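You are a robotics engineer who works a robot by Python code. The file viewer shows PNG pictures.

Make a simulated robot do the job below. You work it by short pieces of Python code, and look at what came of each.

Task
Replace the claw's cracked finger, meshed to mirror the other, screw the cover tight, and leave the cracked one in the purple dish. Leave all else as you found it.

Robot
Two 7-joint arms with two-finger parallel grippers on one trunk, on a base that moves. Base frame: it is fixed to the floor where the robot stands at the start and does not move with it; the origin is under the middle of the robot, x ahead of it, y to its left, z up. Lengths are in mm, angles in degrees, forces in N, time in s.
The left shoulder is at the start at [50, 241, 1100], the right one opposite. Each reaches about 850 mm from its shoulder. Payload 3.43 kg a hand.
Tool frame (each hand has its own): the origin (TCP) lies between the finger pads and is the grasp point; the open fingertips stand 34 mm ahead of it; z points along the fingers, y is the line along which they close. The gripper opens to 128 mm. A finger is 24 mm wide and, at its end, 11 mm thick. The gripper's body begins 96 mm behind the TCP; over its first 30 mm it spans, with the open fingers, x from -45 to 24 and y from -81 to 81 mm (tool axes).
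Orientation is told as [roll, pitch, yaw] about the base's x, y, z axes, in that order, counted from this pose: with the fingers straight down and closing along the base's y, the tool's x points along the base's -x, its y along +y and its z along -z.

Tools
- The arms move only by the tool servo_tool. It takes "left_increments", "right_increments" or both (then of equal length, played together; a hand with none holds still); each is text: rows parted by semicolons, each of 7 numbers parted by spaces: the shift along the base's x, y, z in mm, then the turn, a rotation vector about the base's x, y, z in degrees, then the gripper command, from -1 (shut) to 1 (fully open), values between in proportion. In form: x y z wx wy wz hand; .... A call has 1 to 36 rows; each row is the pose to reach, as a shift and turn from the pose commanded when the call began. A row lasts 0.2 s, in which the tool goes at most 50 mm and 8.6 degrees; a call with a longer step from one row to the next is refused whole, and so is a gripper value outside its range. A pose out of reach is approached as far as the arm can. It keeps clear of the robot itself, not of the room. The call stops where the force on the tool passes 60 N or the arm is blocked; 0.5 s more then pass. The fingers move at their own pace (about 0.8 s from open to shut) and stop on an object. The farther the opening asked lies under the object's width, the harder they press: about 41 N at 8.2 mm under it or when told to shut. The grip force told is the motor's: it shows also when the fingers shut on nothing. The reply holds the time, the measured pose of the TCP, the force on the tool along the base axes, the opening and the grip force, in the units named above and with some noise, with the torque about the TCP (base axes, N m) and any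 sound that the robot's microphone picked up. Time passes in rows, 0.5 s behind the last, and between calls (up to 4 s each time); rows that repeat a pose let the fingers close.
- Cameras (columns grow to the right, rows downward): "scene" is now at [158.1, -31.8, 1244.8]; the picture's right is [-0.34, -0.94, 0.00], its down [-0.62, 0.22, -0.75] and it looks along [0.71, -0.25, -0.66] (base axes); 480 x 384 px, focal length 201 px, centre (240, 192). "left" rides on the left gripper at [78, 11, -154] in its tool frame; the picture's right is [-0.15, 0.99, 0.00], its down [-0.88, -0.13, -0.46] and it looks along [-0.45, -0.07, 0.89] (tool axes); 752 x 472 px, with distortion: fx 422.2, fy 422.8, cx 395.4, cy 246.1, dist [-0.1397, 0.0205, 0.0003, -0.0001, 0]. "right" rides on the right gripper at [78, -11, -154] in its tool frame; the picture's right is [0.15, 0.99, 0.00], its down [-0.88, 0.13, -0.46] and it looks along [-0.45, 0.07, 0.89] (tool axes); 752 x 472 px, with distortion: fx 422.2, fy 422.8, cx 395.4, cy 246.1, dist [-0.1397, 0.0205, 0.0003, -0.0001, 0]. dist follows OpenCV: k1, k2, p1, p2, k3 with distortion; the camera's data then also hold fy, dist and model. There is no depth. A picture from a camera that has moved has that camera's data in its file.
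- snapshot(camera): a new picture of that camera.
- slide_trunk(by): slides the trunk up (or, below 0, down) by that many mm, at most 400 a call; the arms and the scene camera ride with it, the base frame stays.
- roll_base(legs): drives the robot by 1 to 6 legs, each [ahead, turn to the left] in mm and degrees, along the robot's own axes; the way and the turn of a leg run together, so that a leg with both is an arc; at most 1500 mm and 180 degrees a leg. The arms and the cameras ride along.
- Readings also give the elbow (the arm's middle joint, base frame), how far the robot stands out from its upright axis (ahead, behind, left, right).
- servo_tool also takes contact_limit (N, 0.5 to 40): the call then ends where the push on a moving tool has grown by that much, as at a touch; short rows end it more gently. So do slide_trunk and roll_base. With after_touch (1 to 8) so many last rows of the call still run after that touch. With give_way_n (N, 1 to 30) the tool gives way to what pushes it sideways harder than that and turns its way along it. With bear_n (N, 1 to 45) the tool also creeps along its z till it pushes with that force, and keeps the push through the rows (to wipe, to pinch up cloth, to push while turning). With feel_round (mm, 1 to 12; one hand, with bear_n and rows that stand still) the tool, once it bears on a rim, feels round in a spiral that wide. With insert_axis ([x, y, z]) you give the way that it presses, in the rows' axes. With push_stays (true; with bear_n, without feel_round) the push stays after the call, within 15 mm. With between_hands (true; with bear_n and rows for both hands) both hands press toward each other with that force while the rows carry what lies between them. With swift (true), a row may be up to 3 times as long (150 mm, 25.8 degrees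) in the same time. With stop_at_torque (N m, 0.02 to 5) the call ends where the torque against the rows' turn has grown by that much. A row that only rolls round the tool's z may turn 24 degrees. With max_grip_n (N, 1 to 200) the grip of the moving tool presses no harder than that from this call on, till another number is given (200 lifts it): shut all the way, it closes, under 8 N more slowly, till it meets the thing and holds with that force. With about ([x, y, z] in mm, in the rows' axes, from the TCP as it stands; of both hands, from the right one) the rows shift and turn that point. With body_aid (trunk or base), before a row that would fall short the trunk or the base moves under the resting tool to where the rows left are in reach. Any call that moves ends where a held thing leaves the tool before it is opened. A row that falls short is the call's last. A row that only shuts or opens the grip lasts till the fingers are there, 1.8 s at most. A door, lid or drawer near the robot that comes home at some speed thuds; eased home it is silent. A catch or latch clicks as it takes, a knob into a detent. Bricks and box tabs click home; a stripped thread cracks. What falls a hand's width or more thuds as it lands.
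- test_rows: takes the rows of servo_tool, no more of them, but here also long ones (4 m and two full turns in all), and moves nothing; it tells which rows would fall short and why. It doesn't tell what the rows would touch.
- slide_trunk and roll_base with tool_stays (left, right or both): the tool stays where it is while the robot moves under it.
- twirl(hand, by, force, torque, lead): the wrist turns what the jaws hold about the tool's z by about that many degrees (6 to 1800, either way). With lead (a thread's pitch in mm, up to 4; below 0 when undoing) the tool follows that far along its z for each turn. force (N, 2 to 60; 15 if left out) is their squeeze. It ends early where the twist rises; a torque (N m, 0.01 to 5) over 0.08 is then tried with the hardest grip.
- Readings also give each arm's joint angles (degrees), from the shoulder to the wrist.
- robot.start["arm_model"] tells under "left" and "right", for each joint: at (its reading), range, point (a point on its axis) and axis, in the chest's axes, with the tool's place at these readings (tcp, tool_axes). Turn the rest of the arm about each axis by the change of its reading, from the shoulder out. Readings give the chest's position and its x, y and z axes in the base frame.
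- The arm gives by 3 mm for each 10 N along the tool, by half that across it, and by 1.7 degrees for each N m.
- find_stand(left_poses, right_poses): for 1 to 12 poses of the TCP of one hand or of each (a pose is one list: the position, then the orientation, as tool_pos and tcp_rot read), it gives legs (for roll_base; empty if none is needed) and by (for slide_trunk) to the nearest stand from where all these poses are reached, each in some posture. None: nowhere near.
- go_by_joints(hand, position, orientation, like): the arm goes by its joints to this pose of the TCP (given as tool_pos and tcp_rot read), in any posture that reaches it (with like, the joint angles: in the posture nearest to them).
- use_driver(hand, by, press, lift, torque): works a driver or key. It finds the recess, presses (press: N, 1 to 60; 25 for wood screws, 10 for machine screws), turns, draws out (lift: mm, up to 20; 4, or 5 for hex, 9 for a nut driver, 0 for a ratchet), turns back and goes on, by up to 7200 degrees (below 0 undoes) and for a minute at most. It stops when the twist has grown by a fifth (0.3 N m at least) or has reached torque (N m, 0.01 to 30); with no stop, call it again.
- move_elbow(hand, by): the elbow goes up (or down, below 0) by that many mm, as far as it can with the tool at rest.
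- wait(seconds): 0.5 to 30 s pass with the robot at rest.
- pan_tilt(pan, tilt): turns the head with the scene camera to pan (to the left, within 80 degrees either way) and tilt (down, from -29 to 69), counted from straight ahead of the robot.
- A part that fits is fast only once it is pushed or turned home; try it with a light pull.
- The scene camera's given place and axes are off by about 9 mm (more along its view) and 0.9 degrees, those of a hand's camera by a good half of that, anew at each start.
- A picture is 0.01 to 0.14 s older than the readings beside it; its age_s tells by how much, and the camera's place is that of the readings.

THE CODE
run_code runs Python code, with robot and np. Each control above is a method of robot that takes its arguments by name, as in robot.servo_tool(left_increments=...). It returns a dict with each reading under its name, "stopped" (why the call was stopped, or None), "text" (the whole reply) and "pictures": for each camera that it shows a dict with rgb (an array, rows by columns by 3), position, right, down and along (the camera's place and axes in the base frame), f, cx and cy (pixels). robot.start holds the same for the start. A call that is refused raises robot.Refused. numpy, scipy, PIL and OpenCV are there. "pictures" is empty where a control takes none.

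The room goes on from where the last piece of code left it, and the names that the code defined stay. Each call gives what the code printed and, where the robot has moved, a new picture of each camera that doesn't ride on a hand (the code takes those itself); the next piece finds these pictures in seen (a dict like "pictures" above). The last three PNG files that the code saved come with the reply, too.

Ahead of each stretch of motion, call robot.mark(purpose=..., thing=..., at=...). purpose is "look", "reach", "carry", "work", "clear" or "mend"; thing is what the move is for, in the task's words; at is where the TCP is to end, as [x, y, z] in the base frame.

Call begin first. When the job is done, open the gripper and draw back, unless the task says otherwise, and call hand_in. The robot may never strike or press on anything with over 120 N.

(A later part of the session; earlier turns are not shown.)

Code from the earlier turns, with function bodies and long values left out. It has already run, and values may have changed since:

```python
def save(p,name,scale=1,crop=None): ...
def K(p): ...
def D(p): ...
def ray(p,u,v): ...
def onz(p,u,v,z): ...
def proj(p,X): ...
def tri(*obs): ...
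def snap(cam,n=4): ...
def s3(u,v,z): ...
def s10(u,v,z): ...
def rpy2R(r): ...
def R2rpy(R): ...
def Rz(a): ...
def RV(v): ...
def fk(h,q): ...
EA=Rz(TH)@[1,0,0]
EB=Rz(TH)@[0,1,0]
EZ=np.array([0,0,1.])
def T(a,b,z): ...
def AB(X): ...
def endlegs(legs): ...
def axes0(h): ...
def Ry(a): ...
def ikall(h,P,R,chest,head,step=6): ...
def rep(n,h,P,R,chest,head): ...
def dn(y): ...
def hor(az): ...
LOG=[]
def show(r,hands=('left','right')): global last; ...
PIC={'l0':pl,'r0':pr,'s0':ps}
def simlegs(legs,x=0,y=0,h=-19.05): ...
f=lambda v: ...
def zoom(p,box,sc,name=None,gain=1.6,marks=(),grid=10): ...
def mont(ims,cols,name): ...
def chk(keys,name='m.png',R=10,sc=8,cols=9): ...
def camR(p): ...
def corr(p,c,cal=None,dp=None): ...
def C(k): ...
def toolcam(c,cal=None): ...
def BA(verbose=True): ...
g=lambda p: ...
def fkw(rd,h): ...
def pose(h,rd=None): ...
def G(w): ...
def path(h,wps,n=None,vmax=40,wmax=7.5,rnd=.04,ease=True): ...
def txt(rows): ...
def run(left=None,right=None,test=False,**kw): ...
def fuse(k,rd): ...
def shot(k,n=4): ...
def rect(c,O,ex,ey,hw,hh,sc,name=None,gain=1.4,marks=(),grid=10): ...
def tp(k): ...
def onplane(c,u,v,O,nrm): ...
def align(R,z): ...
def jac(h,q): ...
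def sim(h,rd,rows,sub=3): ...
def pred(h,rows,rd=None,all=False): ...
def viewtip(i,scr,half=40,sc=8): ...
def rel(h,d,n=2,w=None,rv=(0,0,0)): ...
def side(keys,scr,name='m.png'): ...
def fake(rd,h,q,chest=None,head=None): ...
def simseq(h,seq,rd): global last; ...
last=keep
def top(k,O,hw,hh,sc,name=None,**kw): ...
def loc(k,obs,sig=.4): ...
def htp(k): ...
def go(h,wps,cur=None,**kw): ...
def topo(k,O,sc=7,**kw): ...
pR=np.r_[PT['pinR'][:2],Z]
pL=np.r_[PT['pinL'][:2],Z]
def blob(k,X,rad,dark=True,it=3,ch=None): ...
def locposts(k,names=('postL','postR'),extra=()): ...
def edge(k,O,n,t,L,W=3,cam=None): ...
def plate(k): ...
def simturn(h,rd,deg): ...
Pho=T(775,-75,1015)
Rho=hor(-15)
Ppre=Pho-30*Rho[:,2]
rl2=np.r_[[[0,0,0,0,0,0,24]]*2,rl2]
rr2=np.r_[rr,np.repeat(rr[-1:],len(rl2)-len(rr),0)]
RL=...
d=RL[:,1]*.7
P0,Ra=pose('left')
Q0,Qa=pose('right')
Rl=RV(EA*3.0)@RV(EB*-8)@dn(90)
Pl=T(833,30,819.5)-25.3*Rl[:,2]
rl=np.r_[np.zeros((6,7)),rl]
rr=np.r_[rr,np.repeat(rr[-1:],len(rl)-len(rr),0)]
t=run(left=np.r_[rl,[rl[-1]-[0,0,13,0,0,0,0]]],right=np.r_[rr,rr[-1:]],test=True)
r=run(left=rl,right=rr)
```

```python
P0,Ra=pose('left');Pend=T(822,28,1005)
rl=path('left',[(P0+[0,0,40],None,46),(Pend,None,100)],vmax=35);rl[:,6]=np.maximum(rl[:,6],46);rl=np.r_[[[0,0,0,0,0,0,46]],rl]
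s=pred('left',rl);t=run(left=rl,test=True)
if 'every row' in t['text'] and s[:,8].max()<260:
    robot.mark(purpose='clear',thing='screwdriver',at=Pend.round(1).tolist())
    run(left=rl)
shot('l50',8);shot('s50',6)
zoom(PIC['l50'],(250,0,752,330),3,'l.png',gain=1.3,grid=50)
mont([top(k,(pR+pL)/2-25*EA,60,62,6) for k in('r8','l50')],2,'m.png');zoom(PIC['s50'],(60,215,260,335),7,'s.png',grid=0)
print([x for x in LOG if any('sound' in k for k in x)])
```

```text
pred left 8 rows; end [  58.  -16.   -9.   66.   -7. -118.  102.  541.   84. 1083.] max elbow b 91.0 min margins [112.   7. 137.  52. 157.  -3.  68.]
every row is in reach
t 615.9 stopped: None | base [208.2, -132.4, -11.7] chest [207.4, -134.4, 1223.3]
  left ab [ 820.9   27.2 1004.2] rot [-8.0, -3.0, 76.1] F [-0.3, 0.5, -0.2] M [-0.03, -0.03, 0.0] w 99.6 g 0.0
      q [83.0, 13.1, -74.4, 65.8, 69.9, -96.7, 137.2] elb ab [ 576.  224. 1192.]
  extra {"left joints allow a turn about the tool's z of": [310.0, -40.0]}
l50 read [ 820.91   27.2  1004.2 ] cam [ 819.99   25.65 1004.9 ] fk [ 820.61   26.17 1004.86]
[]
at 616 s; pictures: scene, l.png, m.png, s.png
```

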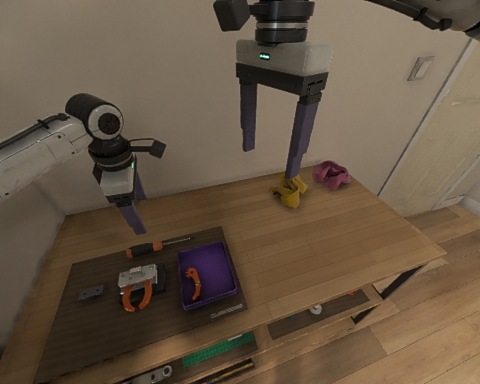

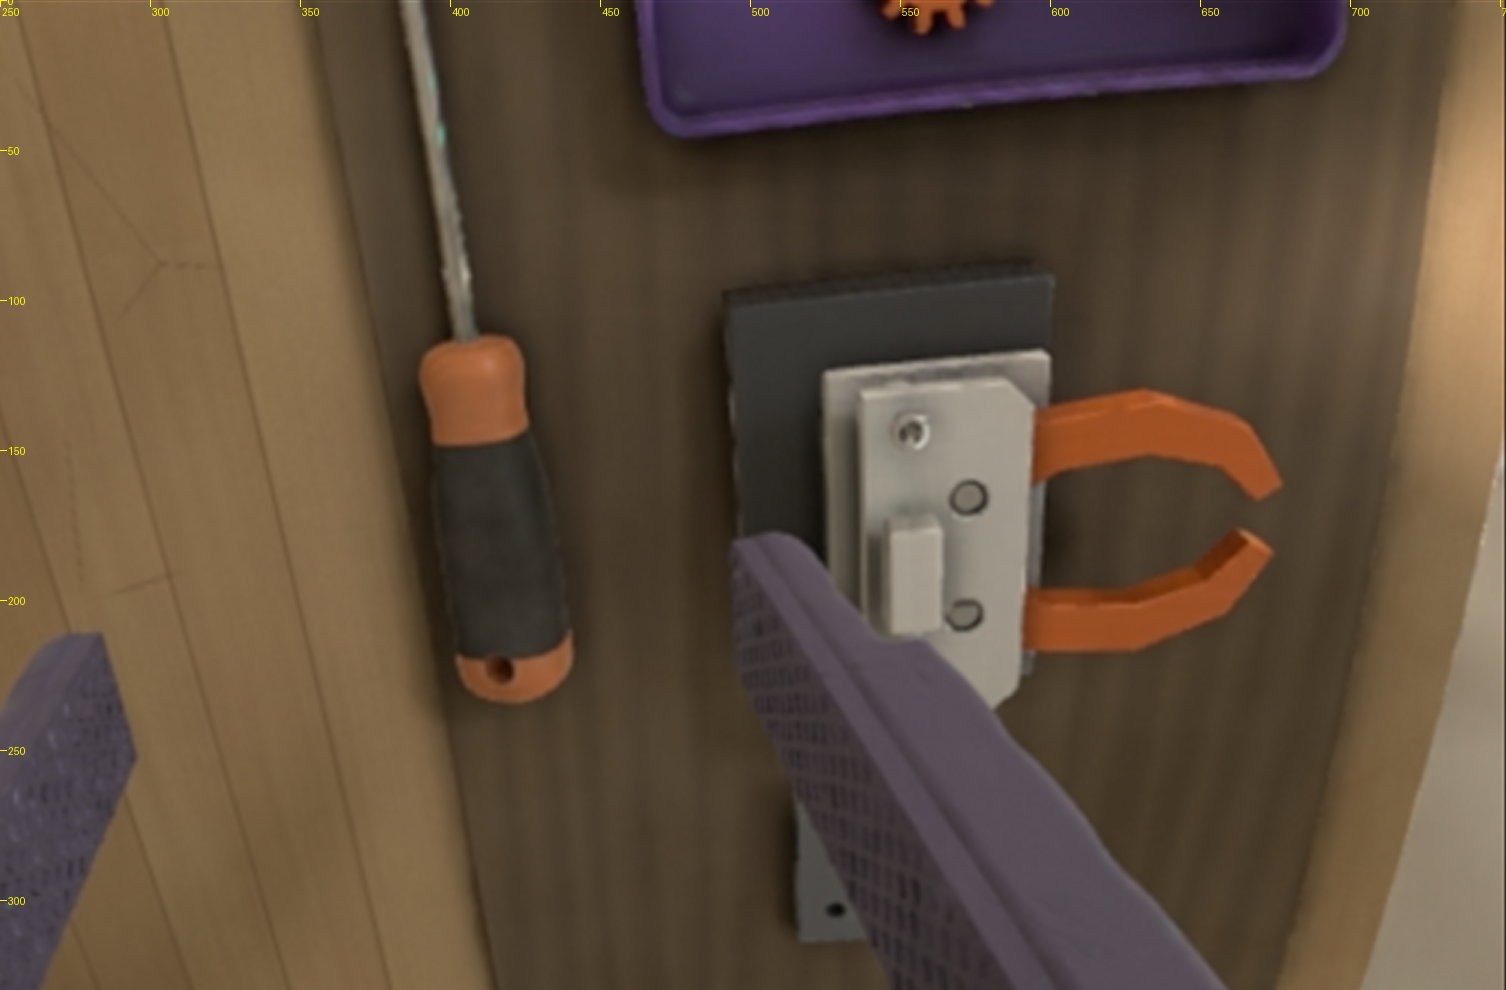

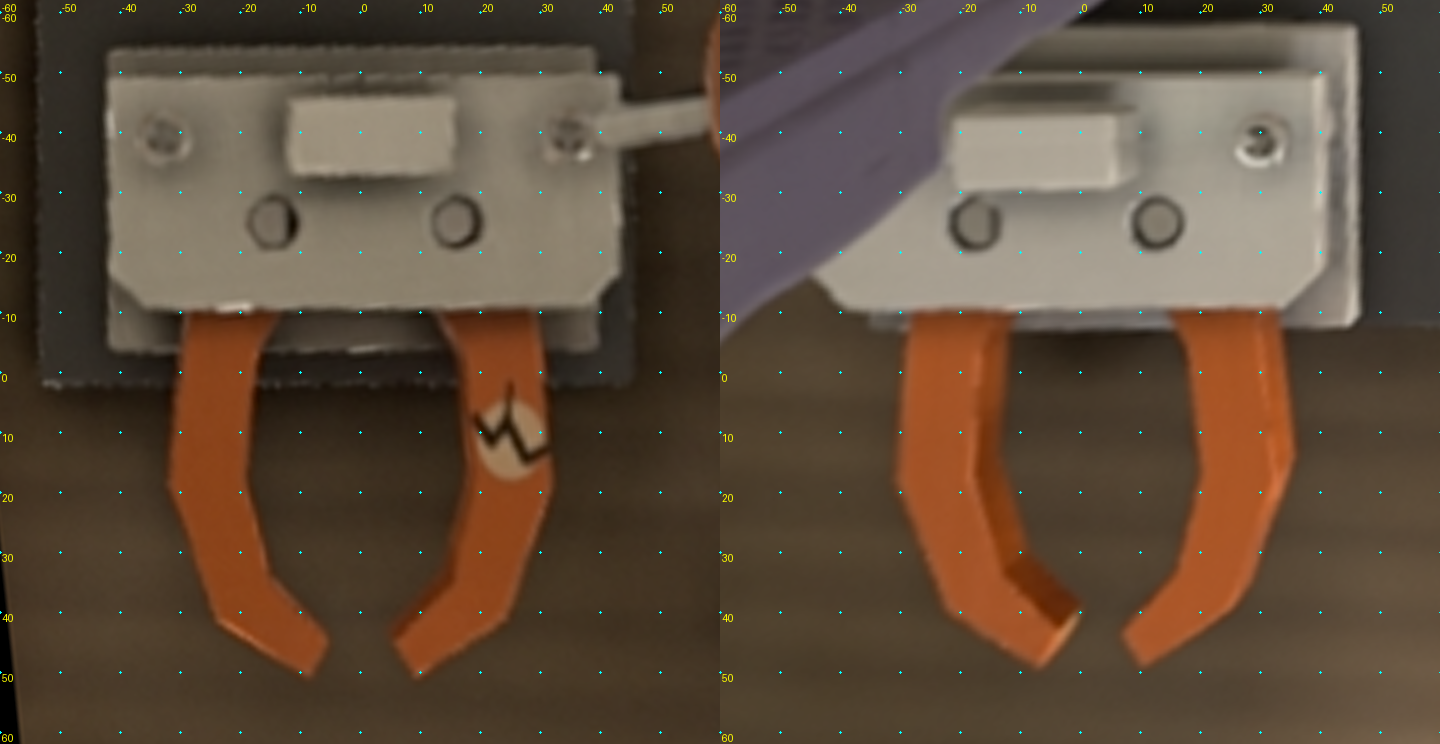

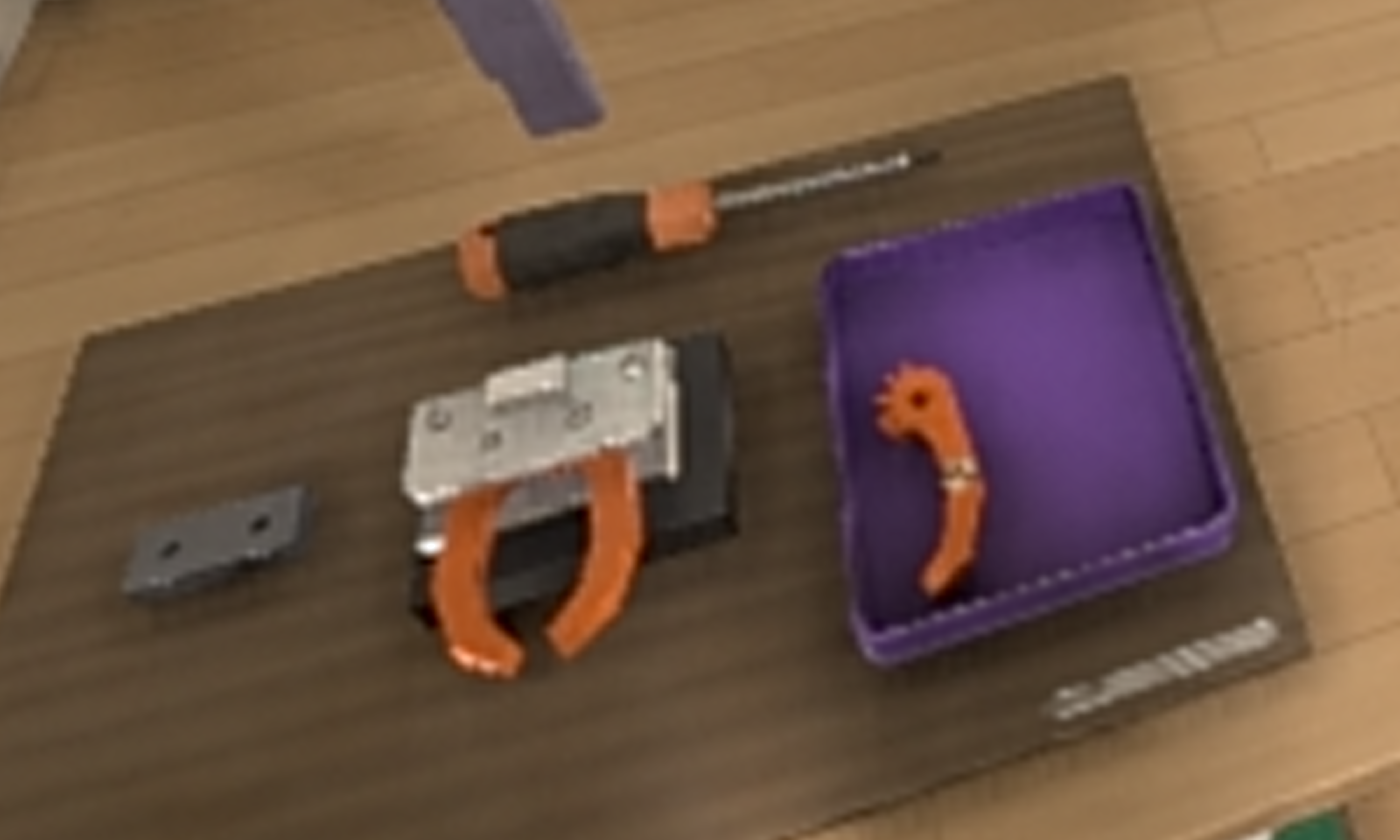

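Request:
hand_in()

```text
Handed in.
```

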